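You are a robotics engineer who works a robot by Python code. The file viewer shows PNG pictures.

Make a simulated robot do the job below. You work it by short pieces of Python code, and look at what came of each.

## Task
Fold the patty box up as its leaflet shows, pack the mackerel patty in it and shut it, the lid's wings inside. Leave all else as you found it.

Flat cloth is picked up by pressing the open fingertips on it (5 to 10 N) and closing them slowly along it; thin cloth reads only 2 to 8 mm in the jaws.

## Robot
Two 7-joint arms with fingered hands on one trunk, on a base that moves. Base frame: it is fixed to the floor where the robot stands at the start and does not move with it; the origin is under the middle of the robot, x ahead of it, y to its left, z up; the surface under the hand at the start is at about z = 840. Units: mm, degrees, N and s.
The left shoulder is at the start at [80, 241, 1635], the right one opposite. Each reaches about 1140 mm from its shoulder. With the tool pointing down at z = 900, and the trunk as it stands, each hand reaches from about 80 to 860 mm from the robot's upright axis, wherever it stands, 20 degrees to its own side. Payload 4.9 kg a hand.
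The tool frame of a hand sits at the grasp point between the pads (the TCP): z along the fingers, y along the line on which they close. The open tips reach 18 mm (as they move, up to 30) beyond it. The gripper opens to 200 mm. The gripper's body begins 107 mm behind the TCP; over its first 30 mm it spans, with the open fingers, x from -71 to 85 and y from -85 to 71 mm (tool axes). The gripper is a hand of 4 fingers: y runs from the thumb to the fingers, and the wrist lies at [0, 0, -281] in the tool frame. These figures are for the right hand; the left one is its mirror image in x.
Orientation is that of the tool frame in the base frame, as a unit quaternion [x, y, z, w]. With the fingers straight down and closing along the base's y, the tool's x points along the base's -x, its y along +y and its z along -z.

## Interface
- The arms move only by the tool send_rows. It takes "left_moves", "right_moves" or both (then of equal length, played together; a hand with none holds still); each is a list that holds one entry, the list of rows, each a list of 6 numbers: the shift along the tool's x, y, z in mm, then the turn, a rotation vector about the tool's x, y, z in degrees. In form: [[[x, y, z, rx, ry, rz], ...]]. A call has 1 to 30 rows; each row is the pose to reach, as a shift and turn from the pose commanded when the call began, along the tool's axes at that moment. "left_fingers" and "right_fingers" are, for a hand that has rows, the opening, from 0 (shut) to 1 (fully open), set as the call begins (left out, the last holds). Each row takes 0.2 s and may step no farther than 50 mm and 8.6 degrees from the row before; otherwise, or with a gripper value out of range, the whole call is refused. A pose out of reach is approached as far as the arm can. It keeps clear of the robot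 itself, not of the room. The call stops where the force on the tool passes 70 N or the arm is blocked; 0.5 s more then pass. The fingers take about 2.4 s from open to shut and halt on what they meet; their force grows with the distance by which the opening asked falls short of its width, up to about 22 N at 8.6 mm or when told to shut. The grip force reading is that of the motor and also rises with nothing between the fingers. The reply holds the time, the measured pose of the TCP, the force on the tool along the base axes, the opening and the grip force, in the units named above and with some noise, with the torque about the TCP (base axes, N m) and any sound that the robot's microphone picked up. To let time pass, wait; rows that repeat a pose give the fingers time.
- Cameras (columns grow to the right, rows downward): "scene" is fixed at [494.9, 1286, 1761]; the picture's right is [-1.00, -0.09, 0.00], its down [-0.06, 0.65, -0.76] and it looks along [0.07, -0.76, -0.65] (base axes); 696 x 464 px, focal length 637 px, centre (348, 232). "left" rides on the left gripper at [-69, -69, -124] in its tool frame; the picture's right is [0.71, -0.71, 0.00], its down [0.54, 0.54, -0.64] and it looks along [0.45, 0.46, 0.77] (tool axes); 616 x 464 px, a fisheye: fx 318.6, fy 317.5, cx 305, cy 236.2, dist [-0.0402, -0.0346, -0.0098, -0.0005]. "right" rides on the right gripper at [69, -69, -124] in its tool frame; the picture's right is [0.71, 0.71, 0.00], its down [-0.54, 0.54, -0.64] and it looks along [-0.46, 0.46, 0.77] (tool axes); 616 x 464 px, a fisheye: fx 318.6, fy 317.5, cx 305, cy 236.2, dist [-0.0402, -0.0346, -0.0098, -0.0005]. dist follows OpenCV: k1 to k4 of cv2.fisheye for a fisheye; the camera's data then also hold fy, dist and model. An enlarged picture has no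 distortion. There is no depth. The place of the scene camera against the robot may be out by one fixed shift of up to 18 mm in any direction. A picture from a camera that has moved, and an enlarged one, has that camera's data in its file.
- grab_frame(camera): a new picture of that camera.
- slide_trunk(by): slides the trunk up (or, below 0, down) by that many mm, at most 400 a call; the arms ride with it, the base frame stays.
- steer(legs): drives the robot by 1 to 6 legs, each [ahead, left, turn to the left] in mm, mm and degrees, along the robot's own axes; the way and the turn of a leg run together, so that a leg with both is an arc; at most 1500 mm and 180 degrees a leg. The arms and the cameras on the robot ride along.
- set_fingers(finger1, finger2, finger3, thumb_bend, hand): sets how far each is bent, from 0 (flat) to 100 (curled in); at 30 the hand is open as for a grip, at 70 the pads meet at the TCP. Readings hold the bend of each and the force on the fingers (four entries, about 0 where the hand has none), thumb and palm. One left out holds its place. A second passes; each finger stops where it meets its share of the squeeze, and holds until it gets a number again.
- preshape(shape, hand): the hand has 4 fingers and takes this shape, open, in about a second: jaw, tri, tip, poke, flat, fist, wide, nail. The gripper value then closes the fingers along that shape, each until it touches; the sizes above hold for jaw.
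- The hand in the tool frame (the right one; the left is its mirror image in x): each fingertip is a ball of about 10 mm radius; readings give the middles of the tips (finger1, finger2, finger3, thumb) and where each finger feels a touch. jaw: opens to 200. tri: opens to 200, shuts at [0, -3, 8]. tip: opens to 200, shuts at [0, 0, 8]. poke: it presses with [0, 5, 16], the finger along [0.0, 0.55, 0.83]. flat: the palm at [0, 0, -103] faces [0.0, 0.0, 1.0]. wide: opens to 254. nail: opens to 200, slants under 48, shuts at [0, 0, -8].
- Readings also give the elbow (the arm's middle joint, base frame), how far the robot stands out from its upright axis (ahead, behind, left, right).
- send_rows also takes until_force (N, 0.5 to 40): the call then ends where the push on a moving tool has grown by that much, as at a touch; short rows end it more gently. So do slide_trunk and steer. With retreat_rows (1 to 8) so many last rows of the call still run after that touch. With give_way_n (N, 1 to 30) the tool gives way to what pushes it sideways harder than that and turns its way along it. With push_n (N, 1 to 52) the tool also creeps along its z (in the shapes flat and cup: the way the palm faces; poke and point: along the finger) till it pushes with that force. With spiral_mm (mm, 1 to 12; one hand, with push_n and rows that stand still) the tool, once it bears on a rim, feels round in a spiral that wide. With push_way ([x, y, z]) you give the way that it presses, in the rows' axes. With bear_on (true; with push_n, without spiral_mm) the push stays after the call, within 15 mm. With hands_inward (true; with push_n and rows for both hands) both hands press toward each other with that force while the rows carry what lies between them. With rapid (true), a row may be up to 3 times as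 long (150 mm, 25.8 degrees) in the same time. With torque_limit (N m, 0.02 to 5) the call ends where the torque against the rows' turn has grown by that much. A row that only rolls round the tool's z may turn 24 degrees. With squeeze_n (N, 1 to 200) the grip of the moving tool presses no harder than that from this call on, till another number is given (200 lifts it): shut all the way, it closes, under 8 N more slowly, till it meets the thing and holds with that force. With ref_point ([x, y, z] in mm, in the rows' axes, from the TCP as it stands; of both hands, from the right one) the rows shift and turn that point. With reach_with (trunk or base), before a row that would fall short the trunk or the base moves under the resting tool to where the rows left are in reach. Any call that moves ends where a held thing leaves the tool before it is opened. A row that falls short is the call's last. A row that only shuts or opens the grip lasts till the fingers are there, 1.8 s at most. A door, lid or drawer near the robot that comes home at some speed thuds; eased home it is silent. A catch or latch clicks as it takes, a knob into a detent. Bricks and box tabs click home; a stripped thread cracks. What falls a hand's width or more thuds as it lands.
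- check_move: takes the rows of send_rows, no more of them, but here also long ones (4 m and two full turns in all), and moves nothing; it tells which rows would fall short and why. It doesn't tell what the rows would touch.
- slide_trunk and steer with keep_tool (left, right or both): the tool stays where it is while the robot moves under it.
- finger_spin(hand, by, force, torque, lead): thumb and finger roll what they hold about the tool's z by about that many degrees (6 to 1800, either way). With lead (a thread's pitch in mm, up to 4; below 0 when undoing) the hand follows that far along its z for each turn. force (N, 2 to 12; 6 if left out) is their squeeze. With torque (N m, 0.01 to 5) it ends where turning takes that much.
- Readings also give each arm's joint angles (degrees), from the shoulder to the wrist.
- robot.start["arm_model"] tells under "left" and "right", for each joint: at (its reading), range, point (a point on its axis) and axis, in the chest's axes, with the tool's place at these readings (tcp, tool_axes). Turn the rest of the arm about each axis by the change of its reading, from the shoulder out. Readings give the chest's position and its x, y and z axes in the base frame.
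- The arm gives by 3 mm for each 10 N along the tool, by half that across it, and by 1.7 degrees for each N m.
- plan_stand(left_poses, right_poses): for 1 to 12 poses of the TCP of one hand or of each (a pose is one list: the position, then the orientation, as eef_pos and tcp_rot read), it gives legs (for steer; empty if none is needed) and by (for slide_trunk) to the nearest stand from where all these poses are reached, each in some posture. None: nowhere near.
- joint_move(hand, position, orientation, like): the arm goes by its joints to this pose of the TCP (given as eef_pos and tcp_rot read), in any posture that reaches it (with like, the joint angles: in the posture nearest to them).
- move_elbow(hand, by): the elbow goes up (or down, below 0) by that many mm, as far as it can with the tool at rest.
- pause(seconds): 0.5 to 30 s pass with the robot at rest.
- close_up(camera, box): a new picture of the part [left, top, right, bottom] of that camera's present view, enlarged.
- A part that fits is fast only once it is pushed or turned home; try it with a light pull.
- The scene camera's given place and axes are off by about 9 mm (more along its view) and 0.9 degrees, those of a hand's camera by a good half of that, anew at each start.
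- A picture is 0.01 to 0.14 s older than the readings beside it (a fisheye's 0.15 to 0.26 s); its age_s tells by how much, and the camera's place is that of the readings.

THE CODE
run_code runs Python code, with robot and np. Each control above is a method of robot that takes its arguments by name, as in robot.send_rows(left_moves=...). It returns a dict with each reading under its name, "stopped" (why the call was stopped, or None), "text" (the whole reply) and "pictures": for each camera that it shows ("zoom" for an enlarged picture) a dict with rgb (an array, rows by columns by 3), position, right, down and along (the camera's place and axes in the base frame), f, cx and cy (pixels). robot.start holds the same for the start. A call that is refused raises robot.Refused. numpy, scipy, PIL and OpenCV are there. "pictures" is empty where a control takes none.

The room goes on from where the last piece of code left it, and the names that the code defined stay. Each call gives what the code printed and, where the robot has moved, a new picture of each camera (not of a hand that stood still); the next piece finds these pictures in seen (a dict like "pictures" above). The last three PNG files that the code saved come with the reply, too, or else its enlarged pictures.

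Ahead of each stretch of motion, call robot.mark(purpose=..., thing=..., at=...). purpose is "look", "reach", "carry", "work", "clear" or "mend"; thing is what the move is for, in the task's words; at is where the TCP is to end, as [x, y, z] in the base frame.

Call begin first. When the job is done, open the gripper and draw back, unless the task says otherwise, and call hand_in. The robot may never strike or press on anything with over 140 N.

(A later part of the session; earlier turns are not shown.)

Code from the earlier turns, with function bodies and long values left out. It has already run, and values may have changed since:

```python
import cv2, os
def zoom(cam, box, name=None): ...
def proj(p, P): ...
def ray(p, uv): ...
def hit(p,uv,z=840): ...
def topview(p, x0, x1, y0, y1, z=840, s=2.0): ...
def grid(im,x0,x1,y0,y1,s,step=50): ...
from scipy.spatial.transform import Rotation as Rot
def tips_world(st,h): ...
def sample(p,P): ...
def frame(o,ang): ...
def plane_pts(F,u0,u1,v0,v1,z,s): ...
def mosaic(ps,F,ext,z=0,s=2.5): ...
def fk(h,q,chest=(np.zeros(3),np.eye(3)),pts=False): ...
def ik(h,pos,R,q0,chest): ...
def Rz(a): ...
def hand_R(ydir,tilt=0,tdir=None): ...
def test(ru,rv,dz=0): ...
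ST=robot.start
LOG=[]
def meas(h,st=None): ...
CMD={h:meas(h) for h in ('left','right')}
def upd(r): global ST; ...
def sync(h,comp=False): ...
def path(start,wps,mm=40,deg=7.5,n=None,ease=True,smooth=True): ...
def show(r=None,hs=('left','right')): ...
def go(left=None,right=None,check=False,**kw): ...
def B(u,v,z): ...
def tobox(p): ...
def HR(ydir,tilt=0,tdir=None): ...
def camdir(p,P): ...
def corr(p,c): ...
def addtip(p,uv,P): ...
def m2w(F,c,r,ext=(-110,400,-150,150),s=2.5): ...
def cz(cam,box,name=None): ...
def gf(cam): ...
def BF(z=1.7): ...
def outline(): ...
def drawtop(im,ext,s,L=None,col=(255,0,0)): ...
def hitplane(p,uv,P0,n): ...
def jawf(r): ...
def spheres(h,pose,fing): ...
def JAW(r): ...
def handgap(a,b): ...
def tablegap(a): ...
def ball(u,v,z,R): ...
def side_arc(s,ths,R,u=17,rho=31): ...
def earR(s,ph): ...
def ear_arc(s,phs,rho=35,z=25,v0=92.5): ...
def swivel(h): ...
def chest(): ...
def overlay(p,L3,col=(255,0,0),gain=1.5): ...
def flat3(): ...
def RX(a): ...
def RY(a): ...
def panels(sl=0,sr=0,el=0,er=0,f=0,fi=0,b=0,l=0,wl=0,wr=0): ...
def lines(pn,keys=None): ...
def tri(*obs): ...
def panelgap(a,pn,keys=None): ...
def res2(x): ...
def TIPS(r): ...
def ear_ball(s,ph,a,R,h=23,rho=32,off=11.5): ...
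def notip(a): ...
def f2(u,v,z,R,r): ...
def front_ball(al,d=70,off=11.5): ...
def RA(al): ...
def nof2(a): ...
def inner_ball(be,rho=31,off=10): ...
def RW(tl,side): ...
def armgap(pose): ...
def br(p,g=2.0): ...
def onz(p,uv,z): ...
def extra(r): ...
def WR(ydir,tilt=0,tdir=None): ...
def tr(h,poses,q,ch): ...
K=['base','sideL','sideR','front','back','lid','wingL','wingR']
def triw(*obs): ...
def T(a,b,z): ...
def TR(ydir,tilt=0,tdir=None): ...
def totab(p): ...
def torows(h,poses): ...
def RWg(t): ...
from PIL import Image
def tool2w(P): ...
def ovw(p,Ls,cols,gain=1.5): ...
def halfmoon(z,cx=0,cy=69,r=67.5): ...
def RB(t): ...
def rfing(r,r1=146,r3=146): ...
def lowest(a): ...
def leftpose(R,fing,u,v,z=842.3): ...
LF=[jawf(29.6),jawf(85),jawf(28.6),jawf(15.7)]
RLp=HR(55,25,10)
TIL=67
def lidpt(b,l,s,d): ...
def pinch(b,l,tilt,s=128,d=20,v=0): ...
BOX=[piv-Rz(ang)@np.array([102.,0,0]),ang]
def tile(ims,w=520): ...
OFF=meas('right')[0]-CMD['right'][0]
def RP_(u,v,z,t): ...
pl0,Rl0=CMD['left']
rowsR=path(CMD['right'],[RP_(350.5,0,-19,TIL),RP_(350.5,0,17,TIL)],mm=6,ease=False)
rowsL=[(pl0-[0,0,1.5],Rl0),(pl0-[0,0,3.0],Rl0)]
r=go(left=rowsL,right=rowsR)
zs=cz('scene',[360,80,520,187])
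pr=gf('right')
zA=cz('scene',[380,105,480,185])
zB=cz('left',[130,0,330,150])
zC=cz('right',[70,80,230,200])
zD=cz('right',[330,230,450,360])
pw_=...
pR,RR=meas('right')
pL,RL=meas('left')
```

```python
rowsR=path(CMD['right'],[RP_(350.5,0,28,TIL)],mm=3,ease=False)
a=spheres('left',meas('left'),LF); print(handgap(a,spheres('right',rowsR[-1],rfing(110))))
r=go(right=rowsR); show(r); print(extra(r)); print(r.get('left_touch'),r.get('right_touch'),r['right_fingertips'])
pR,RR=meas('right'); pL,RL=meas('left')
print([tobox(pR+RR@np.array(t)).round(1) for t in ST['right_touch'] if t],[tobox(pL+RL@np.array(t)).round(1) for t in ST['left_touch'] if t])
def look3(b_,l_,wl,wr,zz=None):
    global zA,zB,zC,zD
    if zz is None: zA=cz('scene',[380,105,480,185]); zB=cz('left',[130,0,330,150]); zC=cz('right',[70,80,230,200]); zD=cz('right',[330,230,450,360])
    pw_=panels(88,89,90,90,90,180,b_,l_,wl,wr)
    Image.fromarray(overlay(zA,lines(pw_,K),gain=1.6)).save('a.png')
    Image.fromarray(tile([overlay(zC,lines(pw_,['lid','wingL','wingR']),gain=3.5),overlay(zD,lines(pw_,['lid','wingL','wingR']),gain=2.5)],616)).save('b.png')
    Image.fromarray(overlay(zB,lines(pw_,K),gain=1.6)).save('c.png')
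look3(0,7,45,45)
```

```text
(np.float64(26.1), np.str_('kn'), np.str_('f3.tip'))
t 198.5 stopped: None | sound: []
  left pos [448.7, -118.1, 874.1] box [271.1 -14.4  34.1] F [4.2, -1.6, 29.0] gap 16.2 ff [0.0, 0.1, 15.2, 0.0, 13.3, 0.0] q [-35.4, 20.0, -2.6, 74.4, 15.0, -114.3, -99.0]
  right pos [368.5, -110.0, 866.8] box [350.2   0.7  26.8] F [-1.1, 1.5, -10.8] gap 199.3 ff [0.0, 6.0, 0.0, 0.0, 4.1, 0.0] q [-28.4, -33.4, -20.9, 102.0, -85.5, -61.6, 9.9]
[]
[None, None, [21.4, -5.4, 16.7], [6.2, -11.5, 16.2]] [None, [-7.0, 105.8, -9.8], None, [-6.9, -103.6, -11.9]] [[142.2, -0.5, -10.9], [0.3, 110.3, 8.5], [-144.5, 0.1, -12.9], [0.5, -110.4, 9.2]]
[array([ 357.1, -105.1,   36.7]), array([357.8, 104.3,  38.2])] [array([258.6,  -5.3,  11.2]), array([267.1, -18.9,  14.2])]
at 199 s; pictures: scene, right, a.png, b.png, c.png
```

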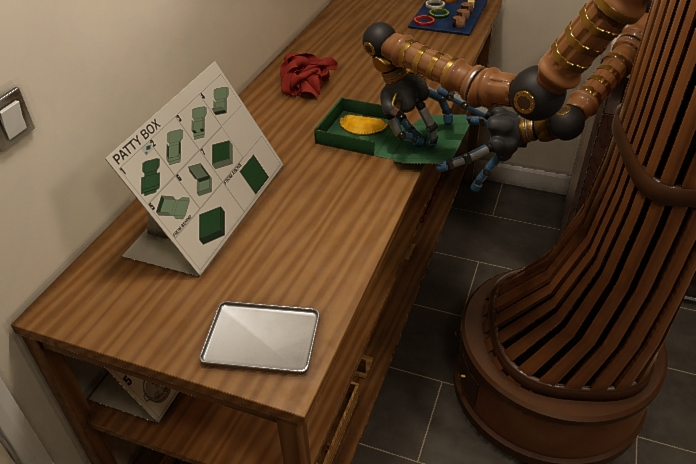

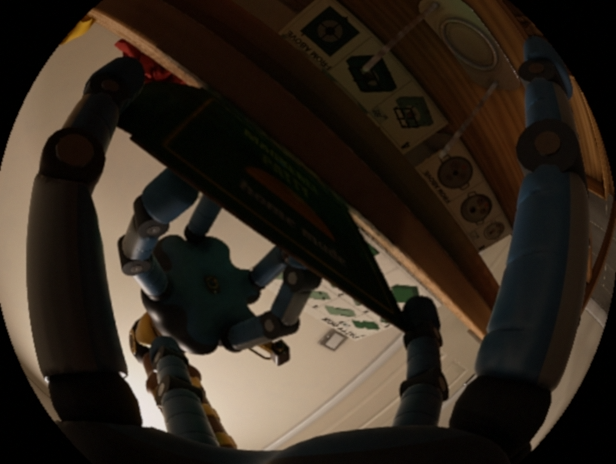

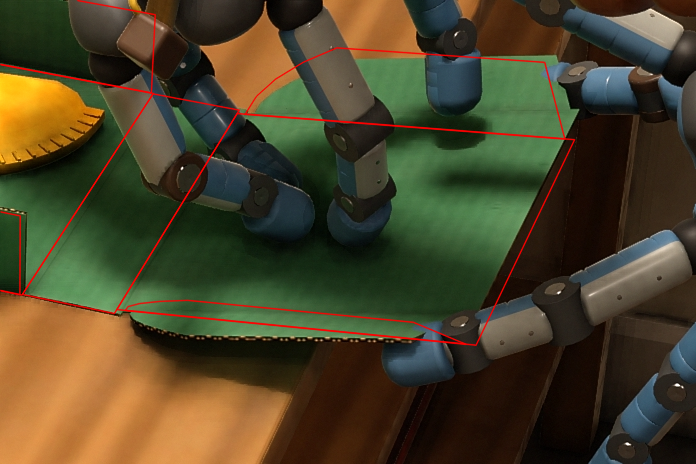

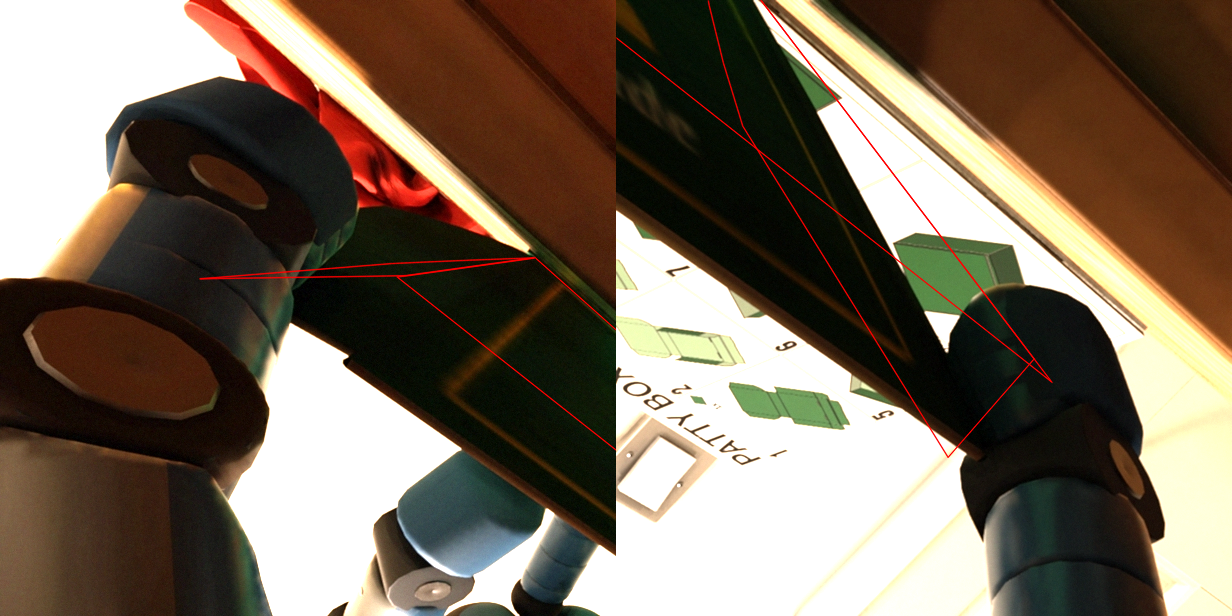

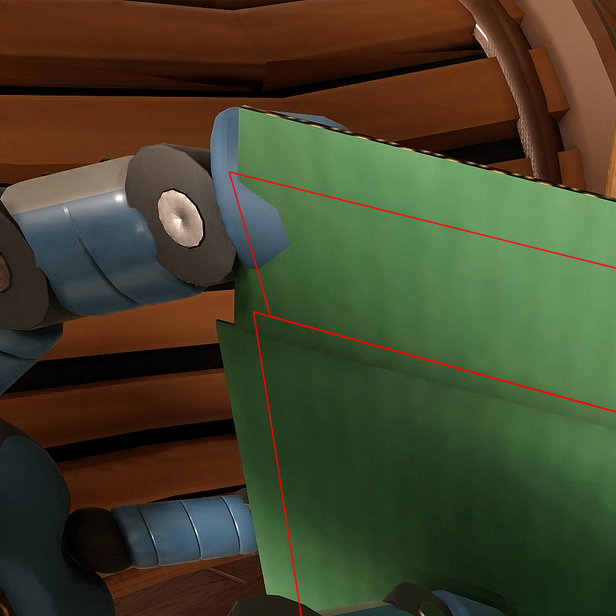

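```python
from scipy.optimize import least_squares
def fitang(obs,x0,free):
    names=['b','l','wl','wr','du','dv']
    def pts(x):
        d=dict(zip(names,x0)); d.update(zip(free,x)); P=panels(88,89,90,90,90,180,d['b'],d['l'],d['wl'],d['wr'])
        return np.concatenate([proj(p,B(*(P[k][i]+[d['du'],d['dv'],0])))[0]-uv for p,k,i,uv in obs])
    s=least_squares(pts,[x0[names.index(f)] for f in free]); return dict(zip(free,s.x.round(1))),s.fun.round(0)
obs=[(zB,'lid',2,(217,321)),(zB,'wingR',5,(242,106)),(zA,'wingL',5,(557,57)),(zC,'lid',1,(345,360))]
print(fitang(obs,[0,10,20,20,0,0],['l','wl','wr']))
look3(0,11.5,20,22,zz=1)
print(Rot.from_matrix(meas('left')[1]@RLp.T).as_rotvec(degrees=True).round(1),tobox(CMD['left'][0]).round(1),ST['left_moment'],ST['left_fingertips'])
```

```text
({'l': np.float64(12.1), 'wl': np.float64(14.0), 'wr': np.float64(14.2)}, array([ -5.,  -4.,  -3.,  -9., -11.,   2.,   0.,  -6.]))
[-0.2 -0.9  0.2] [276.  -15.3  24.4] [-0.17, -0.31, 0.08] [[-29.6, 0.3, 7.3], [0.2, 85.0, 8.1], [23.8, 1.0, 5.0], [0.1, -11.0, 5.1]]
at 199 s; pictures: a.png, b.png, c.png
```

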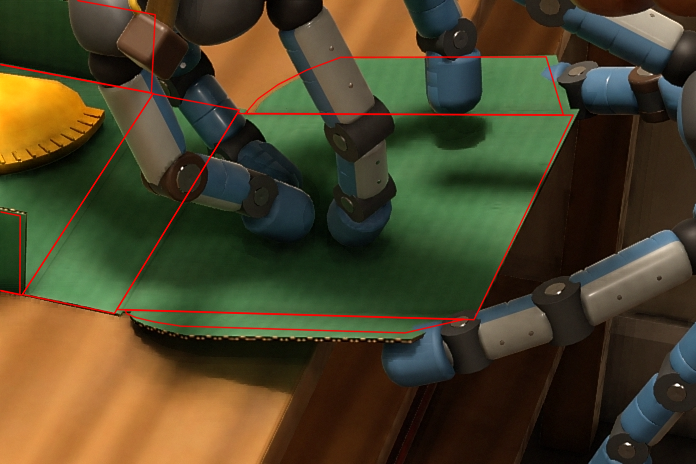

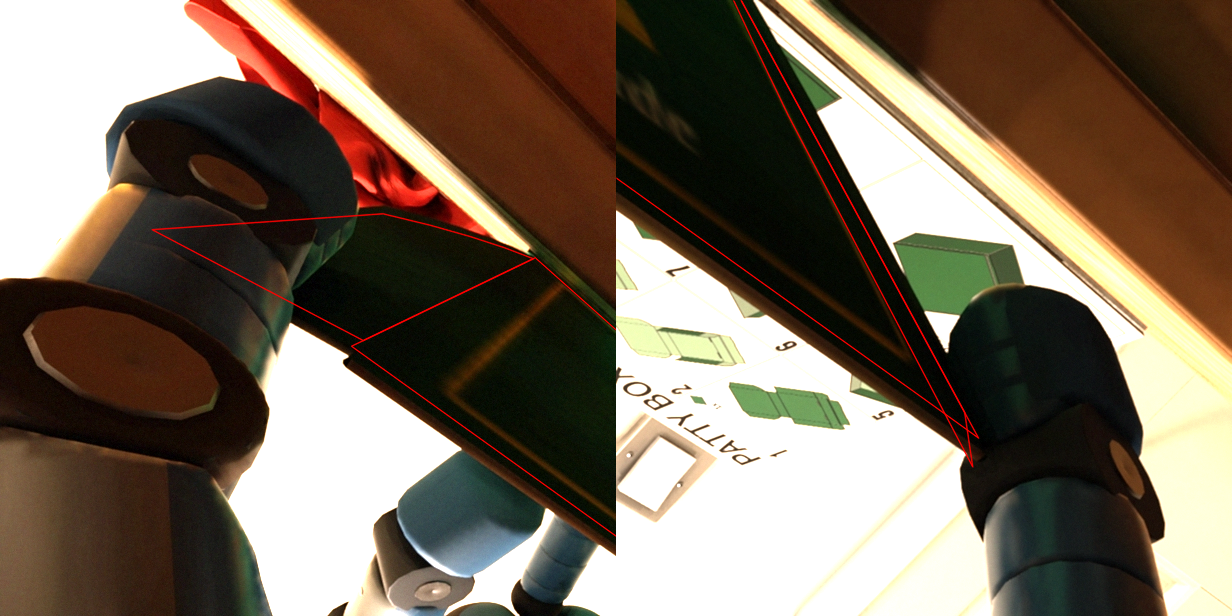

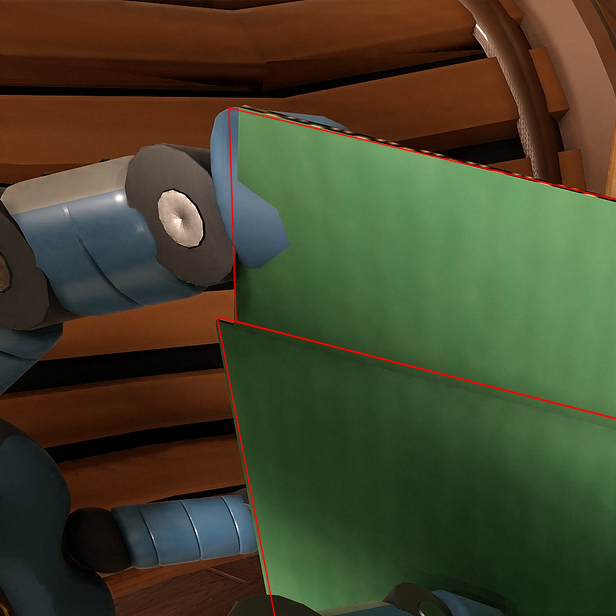

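```python
pl0,Rl0=CMD['left']
n=5
rowsR=path(CMD['right'],[RP_(349,0,35,TIL)],n=n,ease=False)
rowsL=path(CMD['left'],[(pl0-[0,0,4.0],Rl0)],n=n,ease=False)
r=go(left=rowsL,right=rowsR); show(r); print(extra(r)); print(r.get('left_touch'),r.get('right_touch'),r['right_fingertips'],r['left_fingertips'])
def touches():
    pR,RR=meas('right'); pL,RL=meas('left')
    print('R',[tobox(pR+RR@np.array(t)).round(1) for t in ST['right_touch'] if t],'L',[tobox(pL+RL@np.array(t)).round(1) for t in ST['left_touch'] if t])
touches()
look3(0,11.5,45,45)
```

```text
t 200.0 stopped: None | sound: []
  left pos [450.7, -117.0, 872.8] box [269.5 -16.   32.8] F [8.9, 0.9, 33.0] gap 15.6 ff [4.2, 0.1, 12.0, 0.0, 17.7, 0.0] q [-35.4, 20.2, -2.7, 74.0, 14.9, -114.1, -99.1]
  right pos [367.6, -109.5, 874.5] box [351.3   0.5  34.5] F [-2.4, 0.8, -13.4] gap 199.8 ff [0.0, 6.5, 0.0, 0.1, 5.4, 0.0] q [-28.5, -33.9, -20.9, 103.2, -85.3, -61.6, 9.1]
[]
[[-27.9, -6.3, 18.3], None, [20.9, -3.6, 15.3], [7.1, -7.2, 16.1]] [None, [-6.5, 102.5, -8.6], None, [-6.8, -104.8, -9.9]] [[142.2, -0.5, -10.9], [1.2, 110.1, 7.6], [-144.5, 0.1, -12.9], [-0.4, -110.1, 8.4]] [[-30.2, 0.7, 8.0], [0.2, 85.0, 8.1], [24.0, 2.8, 3.9], [0.0, -7.8, 3.6]]
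R [array([ 357.3, -102. ,   43.6]), array([357.1, 105.3,  44.9])] L [array([295.1, -35.6,  22.3]), array([257.7,  -5.8,  11.8]), array([266.9, -16.6,  14. ])]
at 201 s; pictures: scene, right, a.png, b.png, c.png
```

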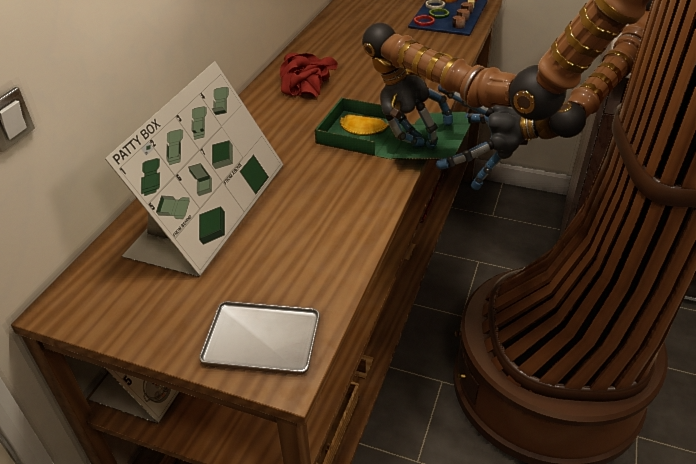

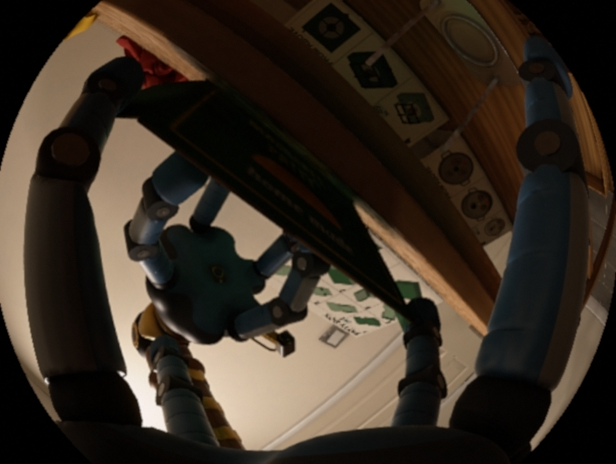

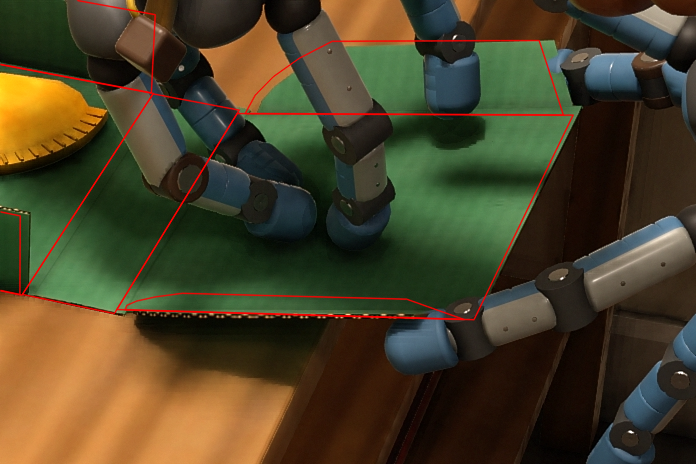

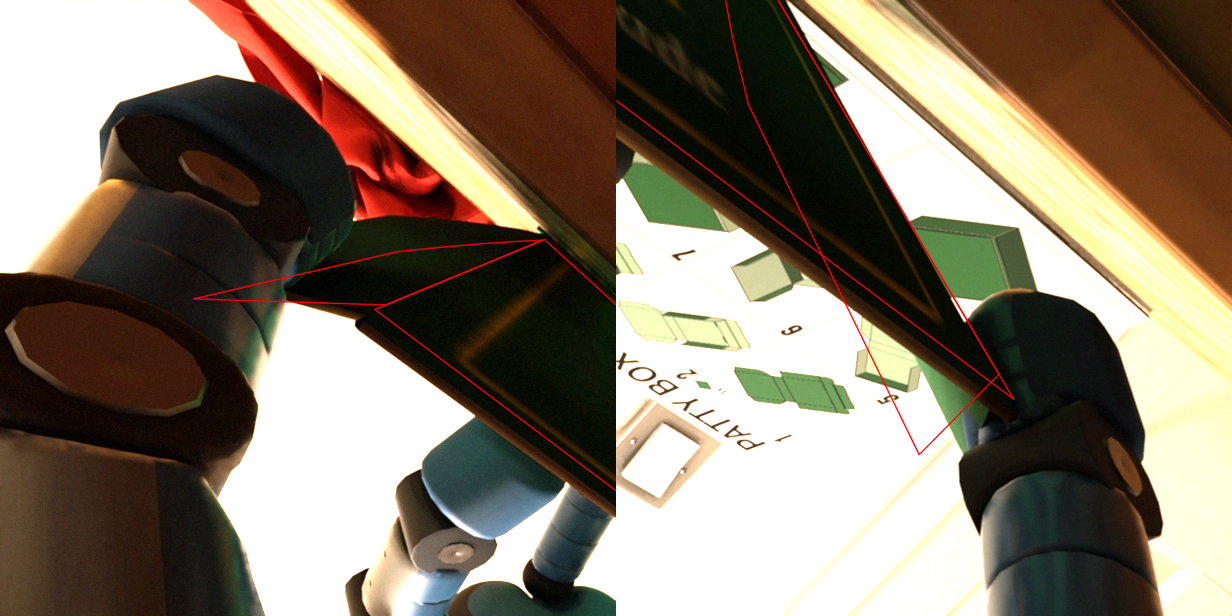

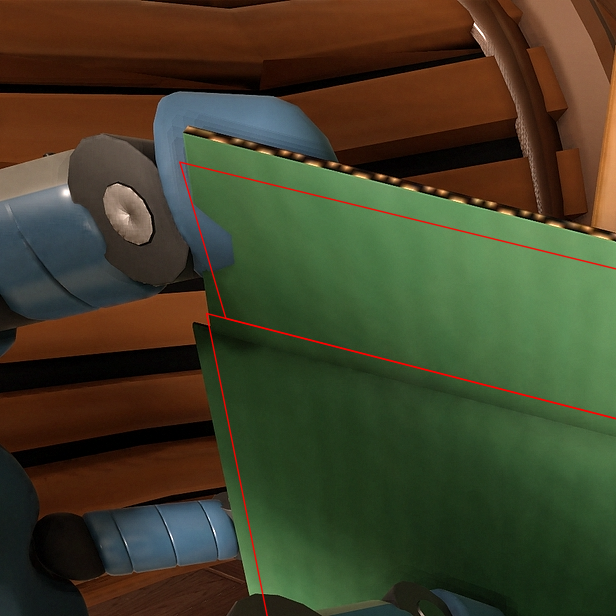

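```python
LF2=[jawf(30),jawf(85),jawf(24),jawf(10)]
a=spheres('left',meas('left'),LF2)
for l_ in (12,8,4): print(panelgap(a,panels(88,89,90,90,90,180,0,l_,98,98),['wingL','wingR']))
rowsR=path(CMD['right'],[RP_(348,0,41,TIL)],n=3,ease=False)
r=go(right=rowsR); show(r); print(extra(r)); print(r.get('left_touch'),r.get('right_touch'),r['right_fingertips'],r['left_fingertips'])
touches()
look3(0,11.5,50,50)
```

```text
(14.9, 'f2.2', 'wingL')
(15.9, 'f2.2', 'wingL')
(17.5, 'f2.2', 'wingL')
t 202.9 stopped: None | sound: []
  left pos [443.1, -116.1, 863.7] box [277.  -14.7  23.7] F [-0.9, -2.3, 11.2] gap 17.0 ff [0.0, 0.0, 7.1, 0.0, 5.0, 0.0] q [-35.6, 19.7, -2.7, 73.1, 15.1, -113.4, -99.2]
  right pos [368.0, -108.9, 880.8] box [351.   -0.2  40.8] F [-0.3, 0.2, 0.5] gap 199.7 ff [0.0, 0.0, 0.0, 0.1, 0.1, 0.0] q [-28.4, -34.2, -20.9, 104.5, -84.8, -61.6, 8.2]
[]
[None, None, [21.5, -3.1, 14.8], [5.0, -12.9, 18.4]] None [[142.2, -0.5, -10.9], [0.6, 110.3, 7.9], [-144.5, 0.1, -12.9], [-0.4, -110.1, 8.4]] [[-30.2, 0.7, 8.0], [0.2, 85.0, 8.1], [25.1, 1.7, 5.1], [0.0, -11.6, 6.9]]
R [array([ 356.9, -102.6,   50.4]), array([356.9, 104.7,  50.7])] L [array([265.1,  -3.8,   3. ]), array([274.4, -20.9,   1.7])]
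at 203 s; pictures: scene, right, left, a.png, b.png, c.png
```

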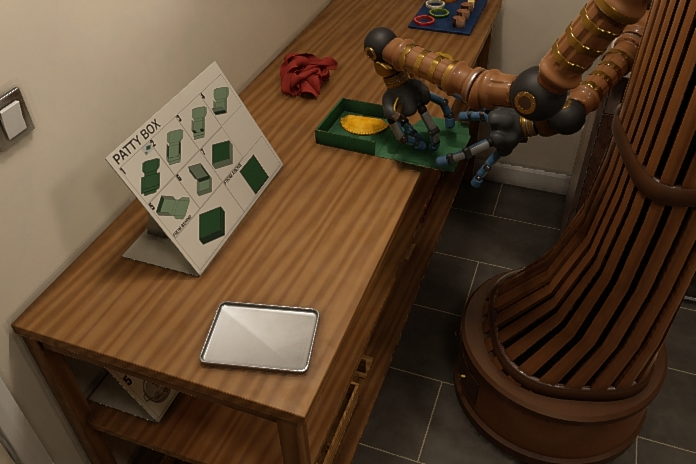

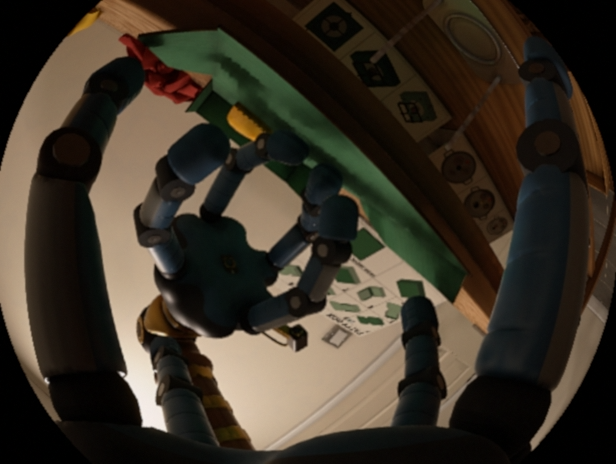

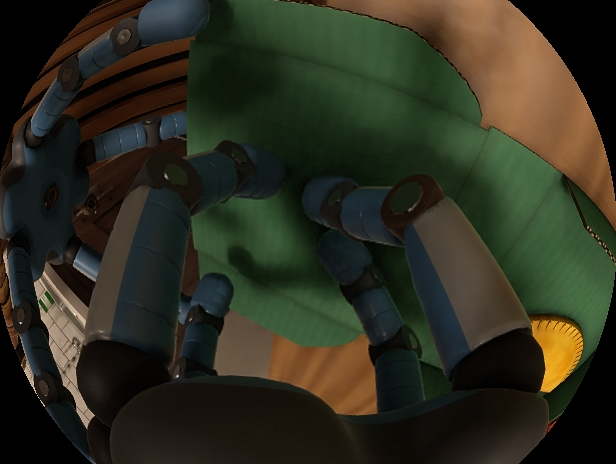

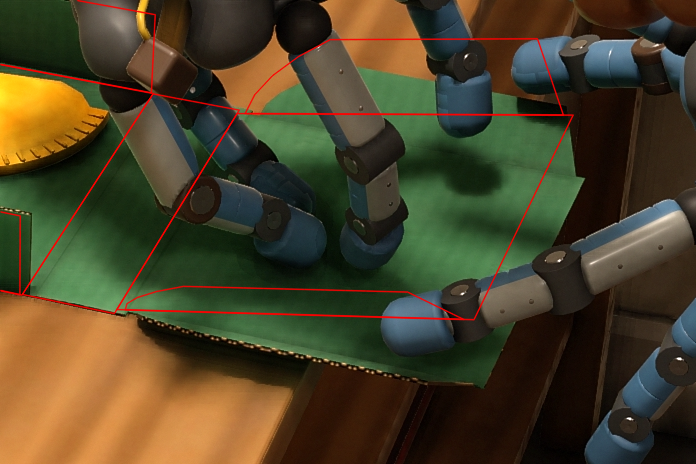

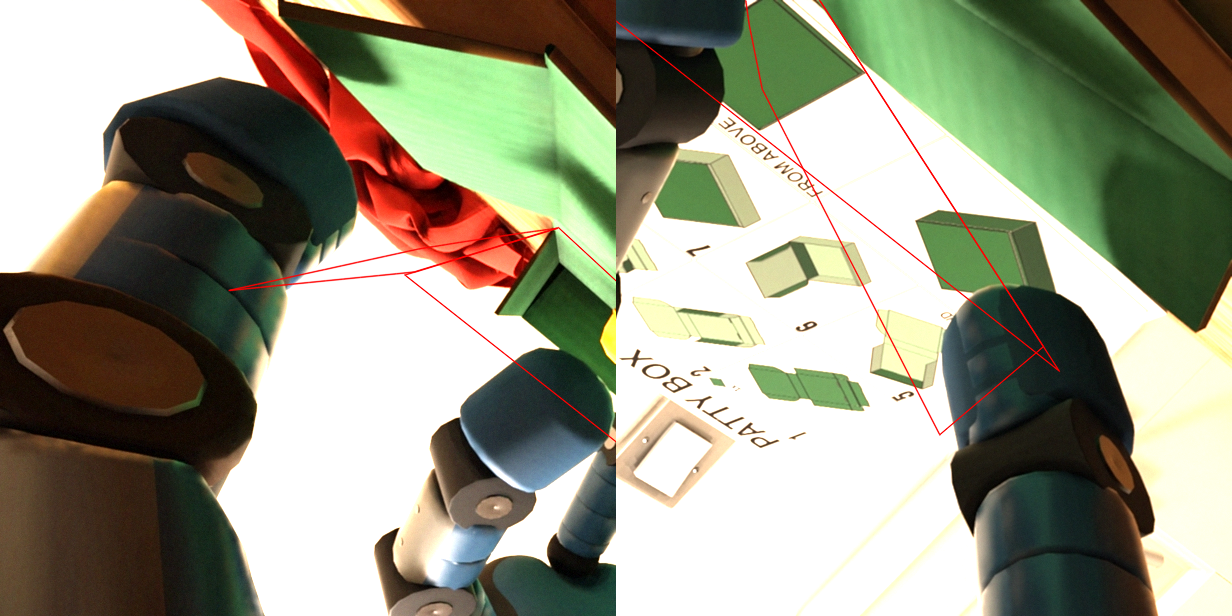

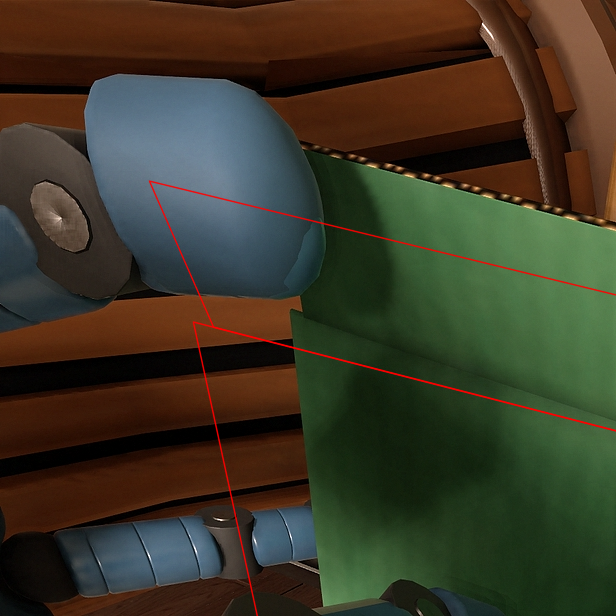

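```python
obs=[(zB,'lid',2,(291,310)),(zA,'wingL',5,(570,101)),(zA,'wingR',5,(483,385)),(zA,'lid',1,(584,178)),(zC,'wingL',5,(280,12)),(zC,'lid',1,(550,48)),(zD,'wingR',5,(586,329))]
print(fitang(obs,[0,0,30,30,0,0],['wl','wr','du','dv']))
robot.mark(purpose="mend",thing="patty box wings",at=[float(x) for x in B(352,0,17).round()])
r=upd(robot.set_fingers(hand='right',finger2=13,thumb_bend=13)); print(r['right_bend'],r['right_fingertips'],r['right_finger forces'])
```

```text
({'wl': np.float64(29.5), 'wr': np.float64(27.1), 'du': np.float64(6.7), 'dv': np.float64(-0.1)}, array([-18.,  -6.,  -5.,   6., -54.,   2.,   2.,   1., -15.,   1., -14.,  12.,   1.,  11.]))
[0.0, 23.0, 0.0, 16.0] [[142.2, -0.5, -10.9], [0.2, 121.3, 3.6], [-144.5, 0.1, -12.9], [-0.2, -132.4, -4.5]] [0.0, 0.0, 0.0, 0.0, 0.0, 0.1]
at 204 s; pictures: scene, right
```

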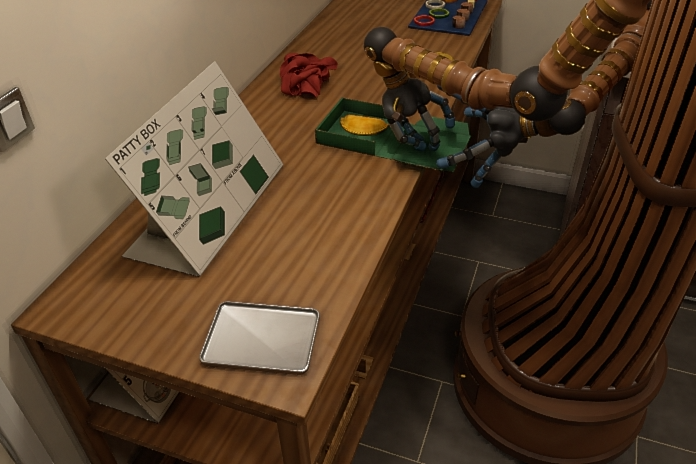

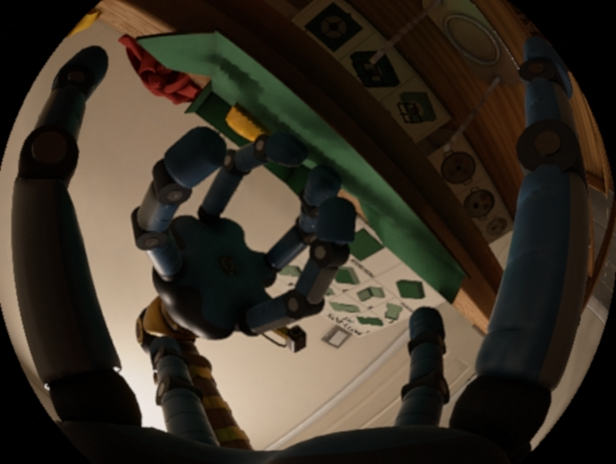

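```python
zA=cz('scene',[380,105,480,185]); zC=cz('right',[110,10,250,110]); zD=cz('right',[410,240,490,330]); zB=cz('left',[130,0,330,150])
pw_=panels(88,89,90,90,90,180,0,0,30,30)
BOX1=[BOX[0].copy(),BOX[1]]; BOX=[B(2.5,0,0),BOX[1]]
Image.fromarray(overlay(zA,lines(pw_,K),gain=1.6)).save('a.png')
Image.fromarray(tile([overlay(zC,lines(pw_,K),gain=2.5),overlay(zD,lines(pw_,['lid','wingL','wingR']),gain=2.5)],616)).save('b.png')
Image.fromarray(overlay(zB,lines(pw_,K),gain=1.6)).save('c.png')
```

```text
at 204 s; pictures: a.png, b.png, c.png
```

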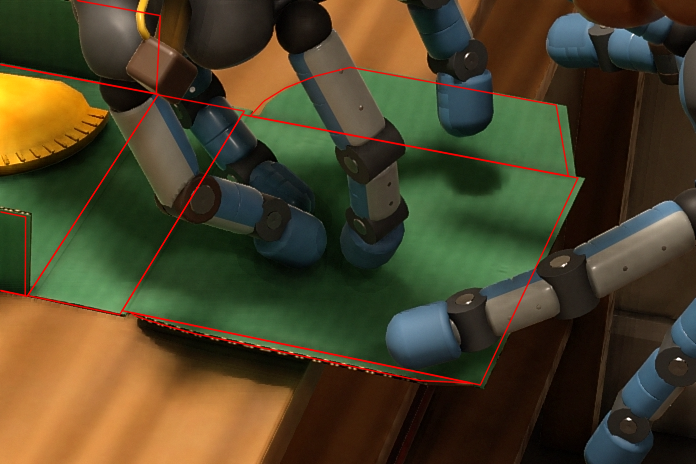

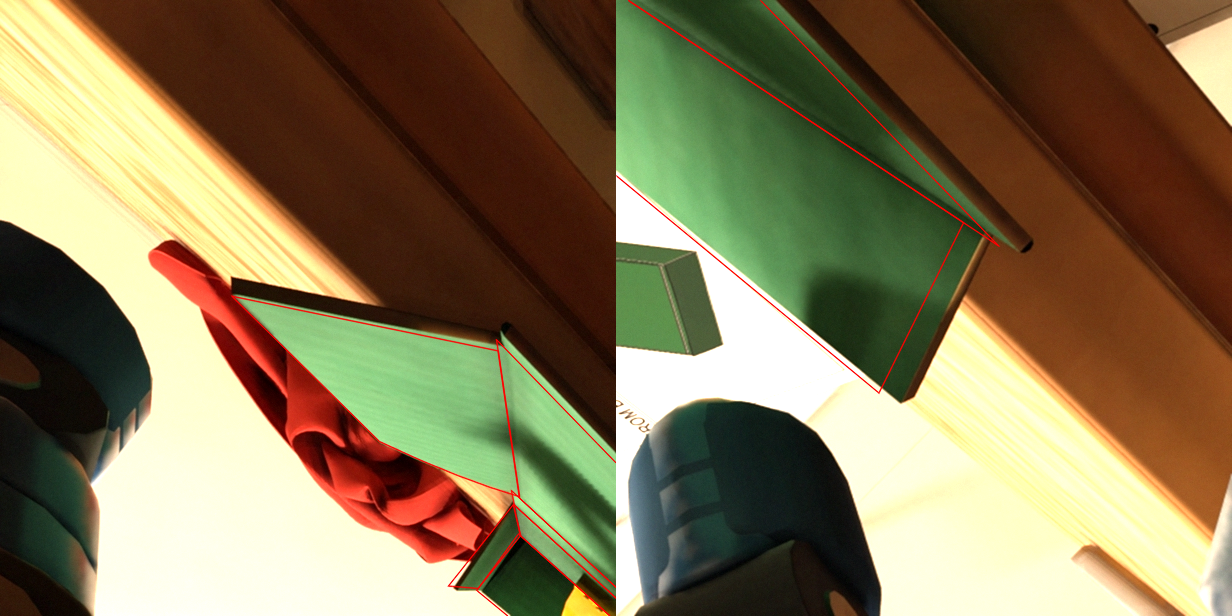

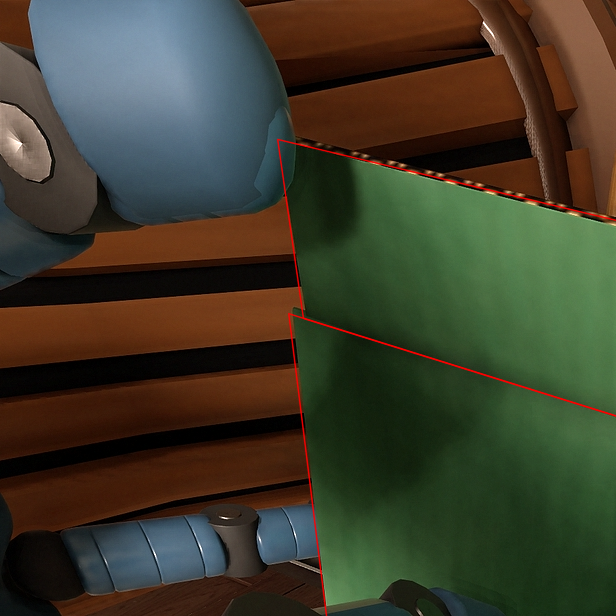

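```python
OFF=meas('right')[0]-CMD['right'][0]; print(OFF@Rz(BOX[1]))
pl0,Rl0=CMD['left']
rowsR=path(CMD['right'],[RP_(349,-0.7,16,TIL)],n=8,ease=True)
rowsL=path(CMD['left'],[(pl0-[0,0,3.0],Rl0)],n=8,ease=False)
r=go(left=rowsL,right=rowsR); show(r); print(extra(r)); print(r.get('left_touch'),r.get('right_touch'),r['right_fingertips'],r['left_fingertips'])
print([tobox(x).round(1) for x in tips_world(ST,'right')])
zA=cz('scene',[380,105,480,185]); zC=cz('right',[60,10,220,150]); zD=cz('right',[380,250,480,360])
Image.fromarray(overlay(zA,lines(pw_,K),gain=1.6)).save('a.png')
Image.fromarray(tile([overlay(zC,lines(pw_,K),gain=2.5),overlay(zD,lines(pw_,['lid','wingL','wingR']),gain=2.5)],616)).save('b.png')
```

```text
[ 4.07444953 -1.05232358 -0.16      ]
t 206.3 stopped: None | sound: []
  left pos [445.1, -115.6, 862.2] box [272.7 -15.8  22.2] F [-1.0, 0.0, 17.5] gap 16.5 ff [0.0, 0.0, 8.5, 0.1, 9.5, 0.0] q [-35.5, 19.9, -2.8, 72.8, 15.1, -113.2, -99.3]
  right pos [366.4, -107.0, 856.9] box [350.6  -1.5  16.9] F [0.5, -0.1, -0.8] gap 186.4 ff [0.0, 0.0, 0.0, 0.0, 0.0, 0.0] q [-28.5, -32.7, -21.0, 100.1, -86.0, -61.6, 11.7]
[]
[None, None, [20.1, -4.1, 14.9], [6.2, -11.3, 17.7]] None [[142.2, -0.5, -10.9], [-0.1, 134.3, -5.8], [-144.5, 0.1, -12.9], [-0.4, -140.6, -11.9]] [[-30.2, 0.7, 8.0], [0.2, 85.0, 8.1], [23.9, 2.6, 3.6], [-0.1, -10.4, 5.2]]
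[array([ 416.6,   -1. , -109.5]), array([ 356.6, -135.8,   19.6]), array([305.6,  -1.5, 154.8]), array([360.7, 139.1,  21.6])]
at 206 s; pictures: scene, right, a.png, b.png
```

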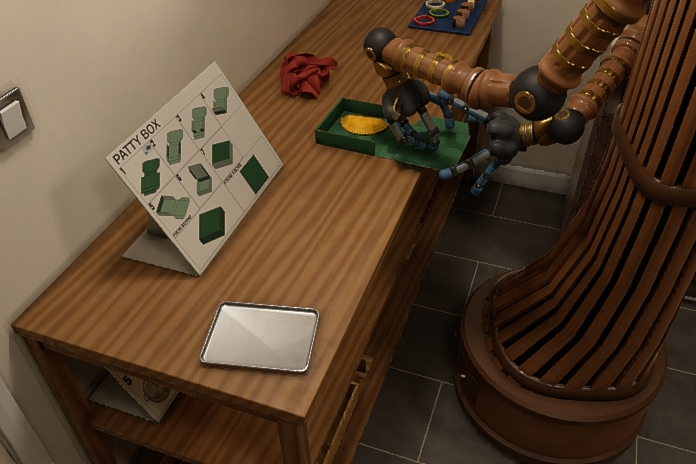

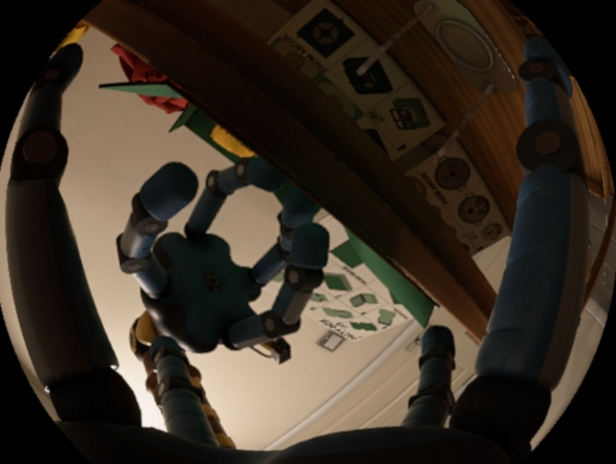

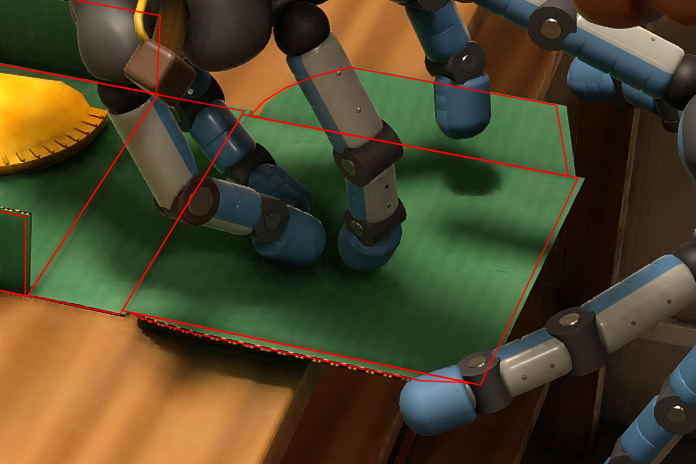

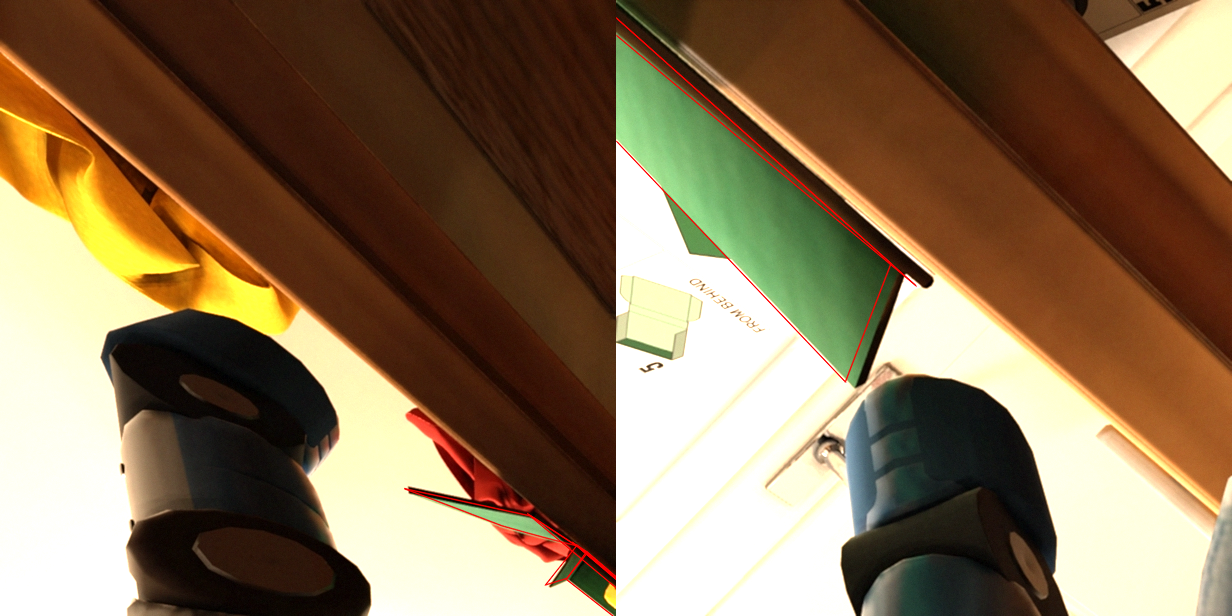

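```python
robot.mark(purpose="work",thing="patty box wings",at=[float(x) for x in B(348,-0.7,20).round()])
OFF=meas('right')[0]-CMD['right'][0]; print(OFF@Rz(BOX[1]))
def RP_(u,v,z,t): return (B(u,v,z)-OFF,RB(t))
rowsR=[RP_(349,-1,15,TIL),RP_(348,-1,14.5,TIL),RP_(348,-1,14.5,TIL),RP_(348,-1,15.5,TIL),RP_(348,-1,17,TIL)]
r=go(right=rowsR,right_fingers=0.93,squeeze_n=20); show(r); print(extra(r)); print(r['right_shape'],r.get('left_touch'),r.get('right_touch'),r['right_fingertips'])
print([tobox(x).round(1) for x in tips_world(ST,'right')]); touches()
def look4(b_,l_,wl,wr,new=True):
    global zA,zB,zC,zD
    if new: zA=cz('scene',[380,105,480,185]); zB=cz('left',[130,0,330,150]); zC=cz('right',[70,40,230,180]); zD=cz('right',[350,240,470,360])
    pw_=panels(88,89,90,90,90,180,b_,l_,wl,wr)
    Image.fromarray(overlay(zA,lines(pw_,K),gain=1.6)).save('a.png')
    Image.fromarray(tile([overlay(zC,lines(pw_,['lid','wingL','wingR']),gain=3.0),overlay(zD,lines(pw_,['lid','wingL','wingR']),gain=2.5)],616)).save('b.png')
    Image.fromarray(overlay(zB,lines(pw_,K),gain=1.6)).save('c.png')
look4(0,1,65,65)
```

```text
[ 4.06308107 -1.47505775  0.804     ]
t 207.8 stopped: None | sound: []
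  left pos [445.4, -116.0, 862.3] box [272.3 -15.5  22.3] F [-0.7, -0.4, 18.1] gap 16.5 ff [0.0, 0.1, 8.8, 0.1, 8.9, 0.0] q [-35.5, 19.9, -2.8, 72.8, 15.1, -113.2, -99.3]
  right pos [368.8, -109.0, 857.2] box [347.7  -0.3  17.2] F [-1.2, 0.4, -0.2] gap 171.0 ff [0.0, 4.6, 0.1, 0.0, 4.0, 0.0] q [-28.6, -32.9, -20.6, 100.3, -85.8, -61.1, 12.0]
[]
tip [None, None, [20.2, -3.7, 14.8], [5.9, -10.9, 17.2]] [None, [2.5, 84.4, 12.0], None, [0.9, -86.9, 8.9]] [[126.0, 0.0, 2.0], [-0.6, 90.0, 9.7], [-124.2, -0.1, 2.7], [0.4, -93.6, 10.2]]
[array([395.8,  -1.1, -99.3]), array([339.3, -90.4,  14.8]), array([296.1,   0.5, 130.2]), array([337.8,  93.2,  11.9])]
R [array([338.4, -84.9,  11. ]), array([339.2,  86.5,  12. ])] L [array([261.1,  -5.7,   1.8]), array([269.4, -19.6,   1.7])]
at 208 s; pictures: scene, a.png, b.png, c.png
```

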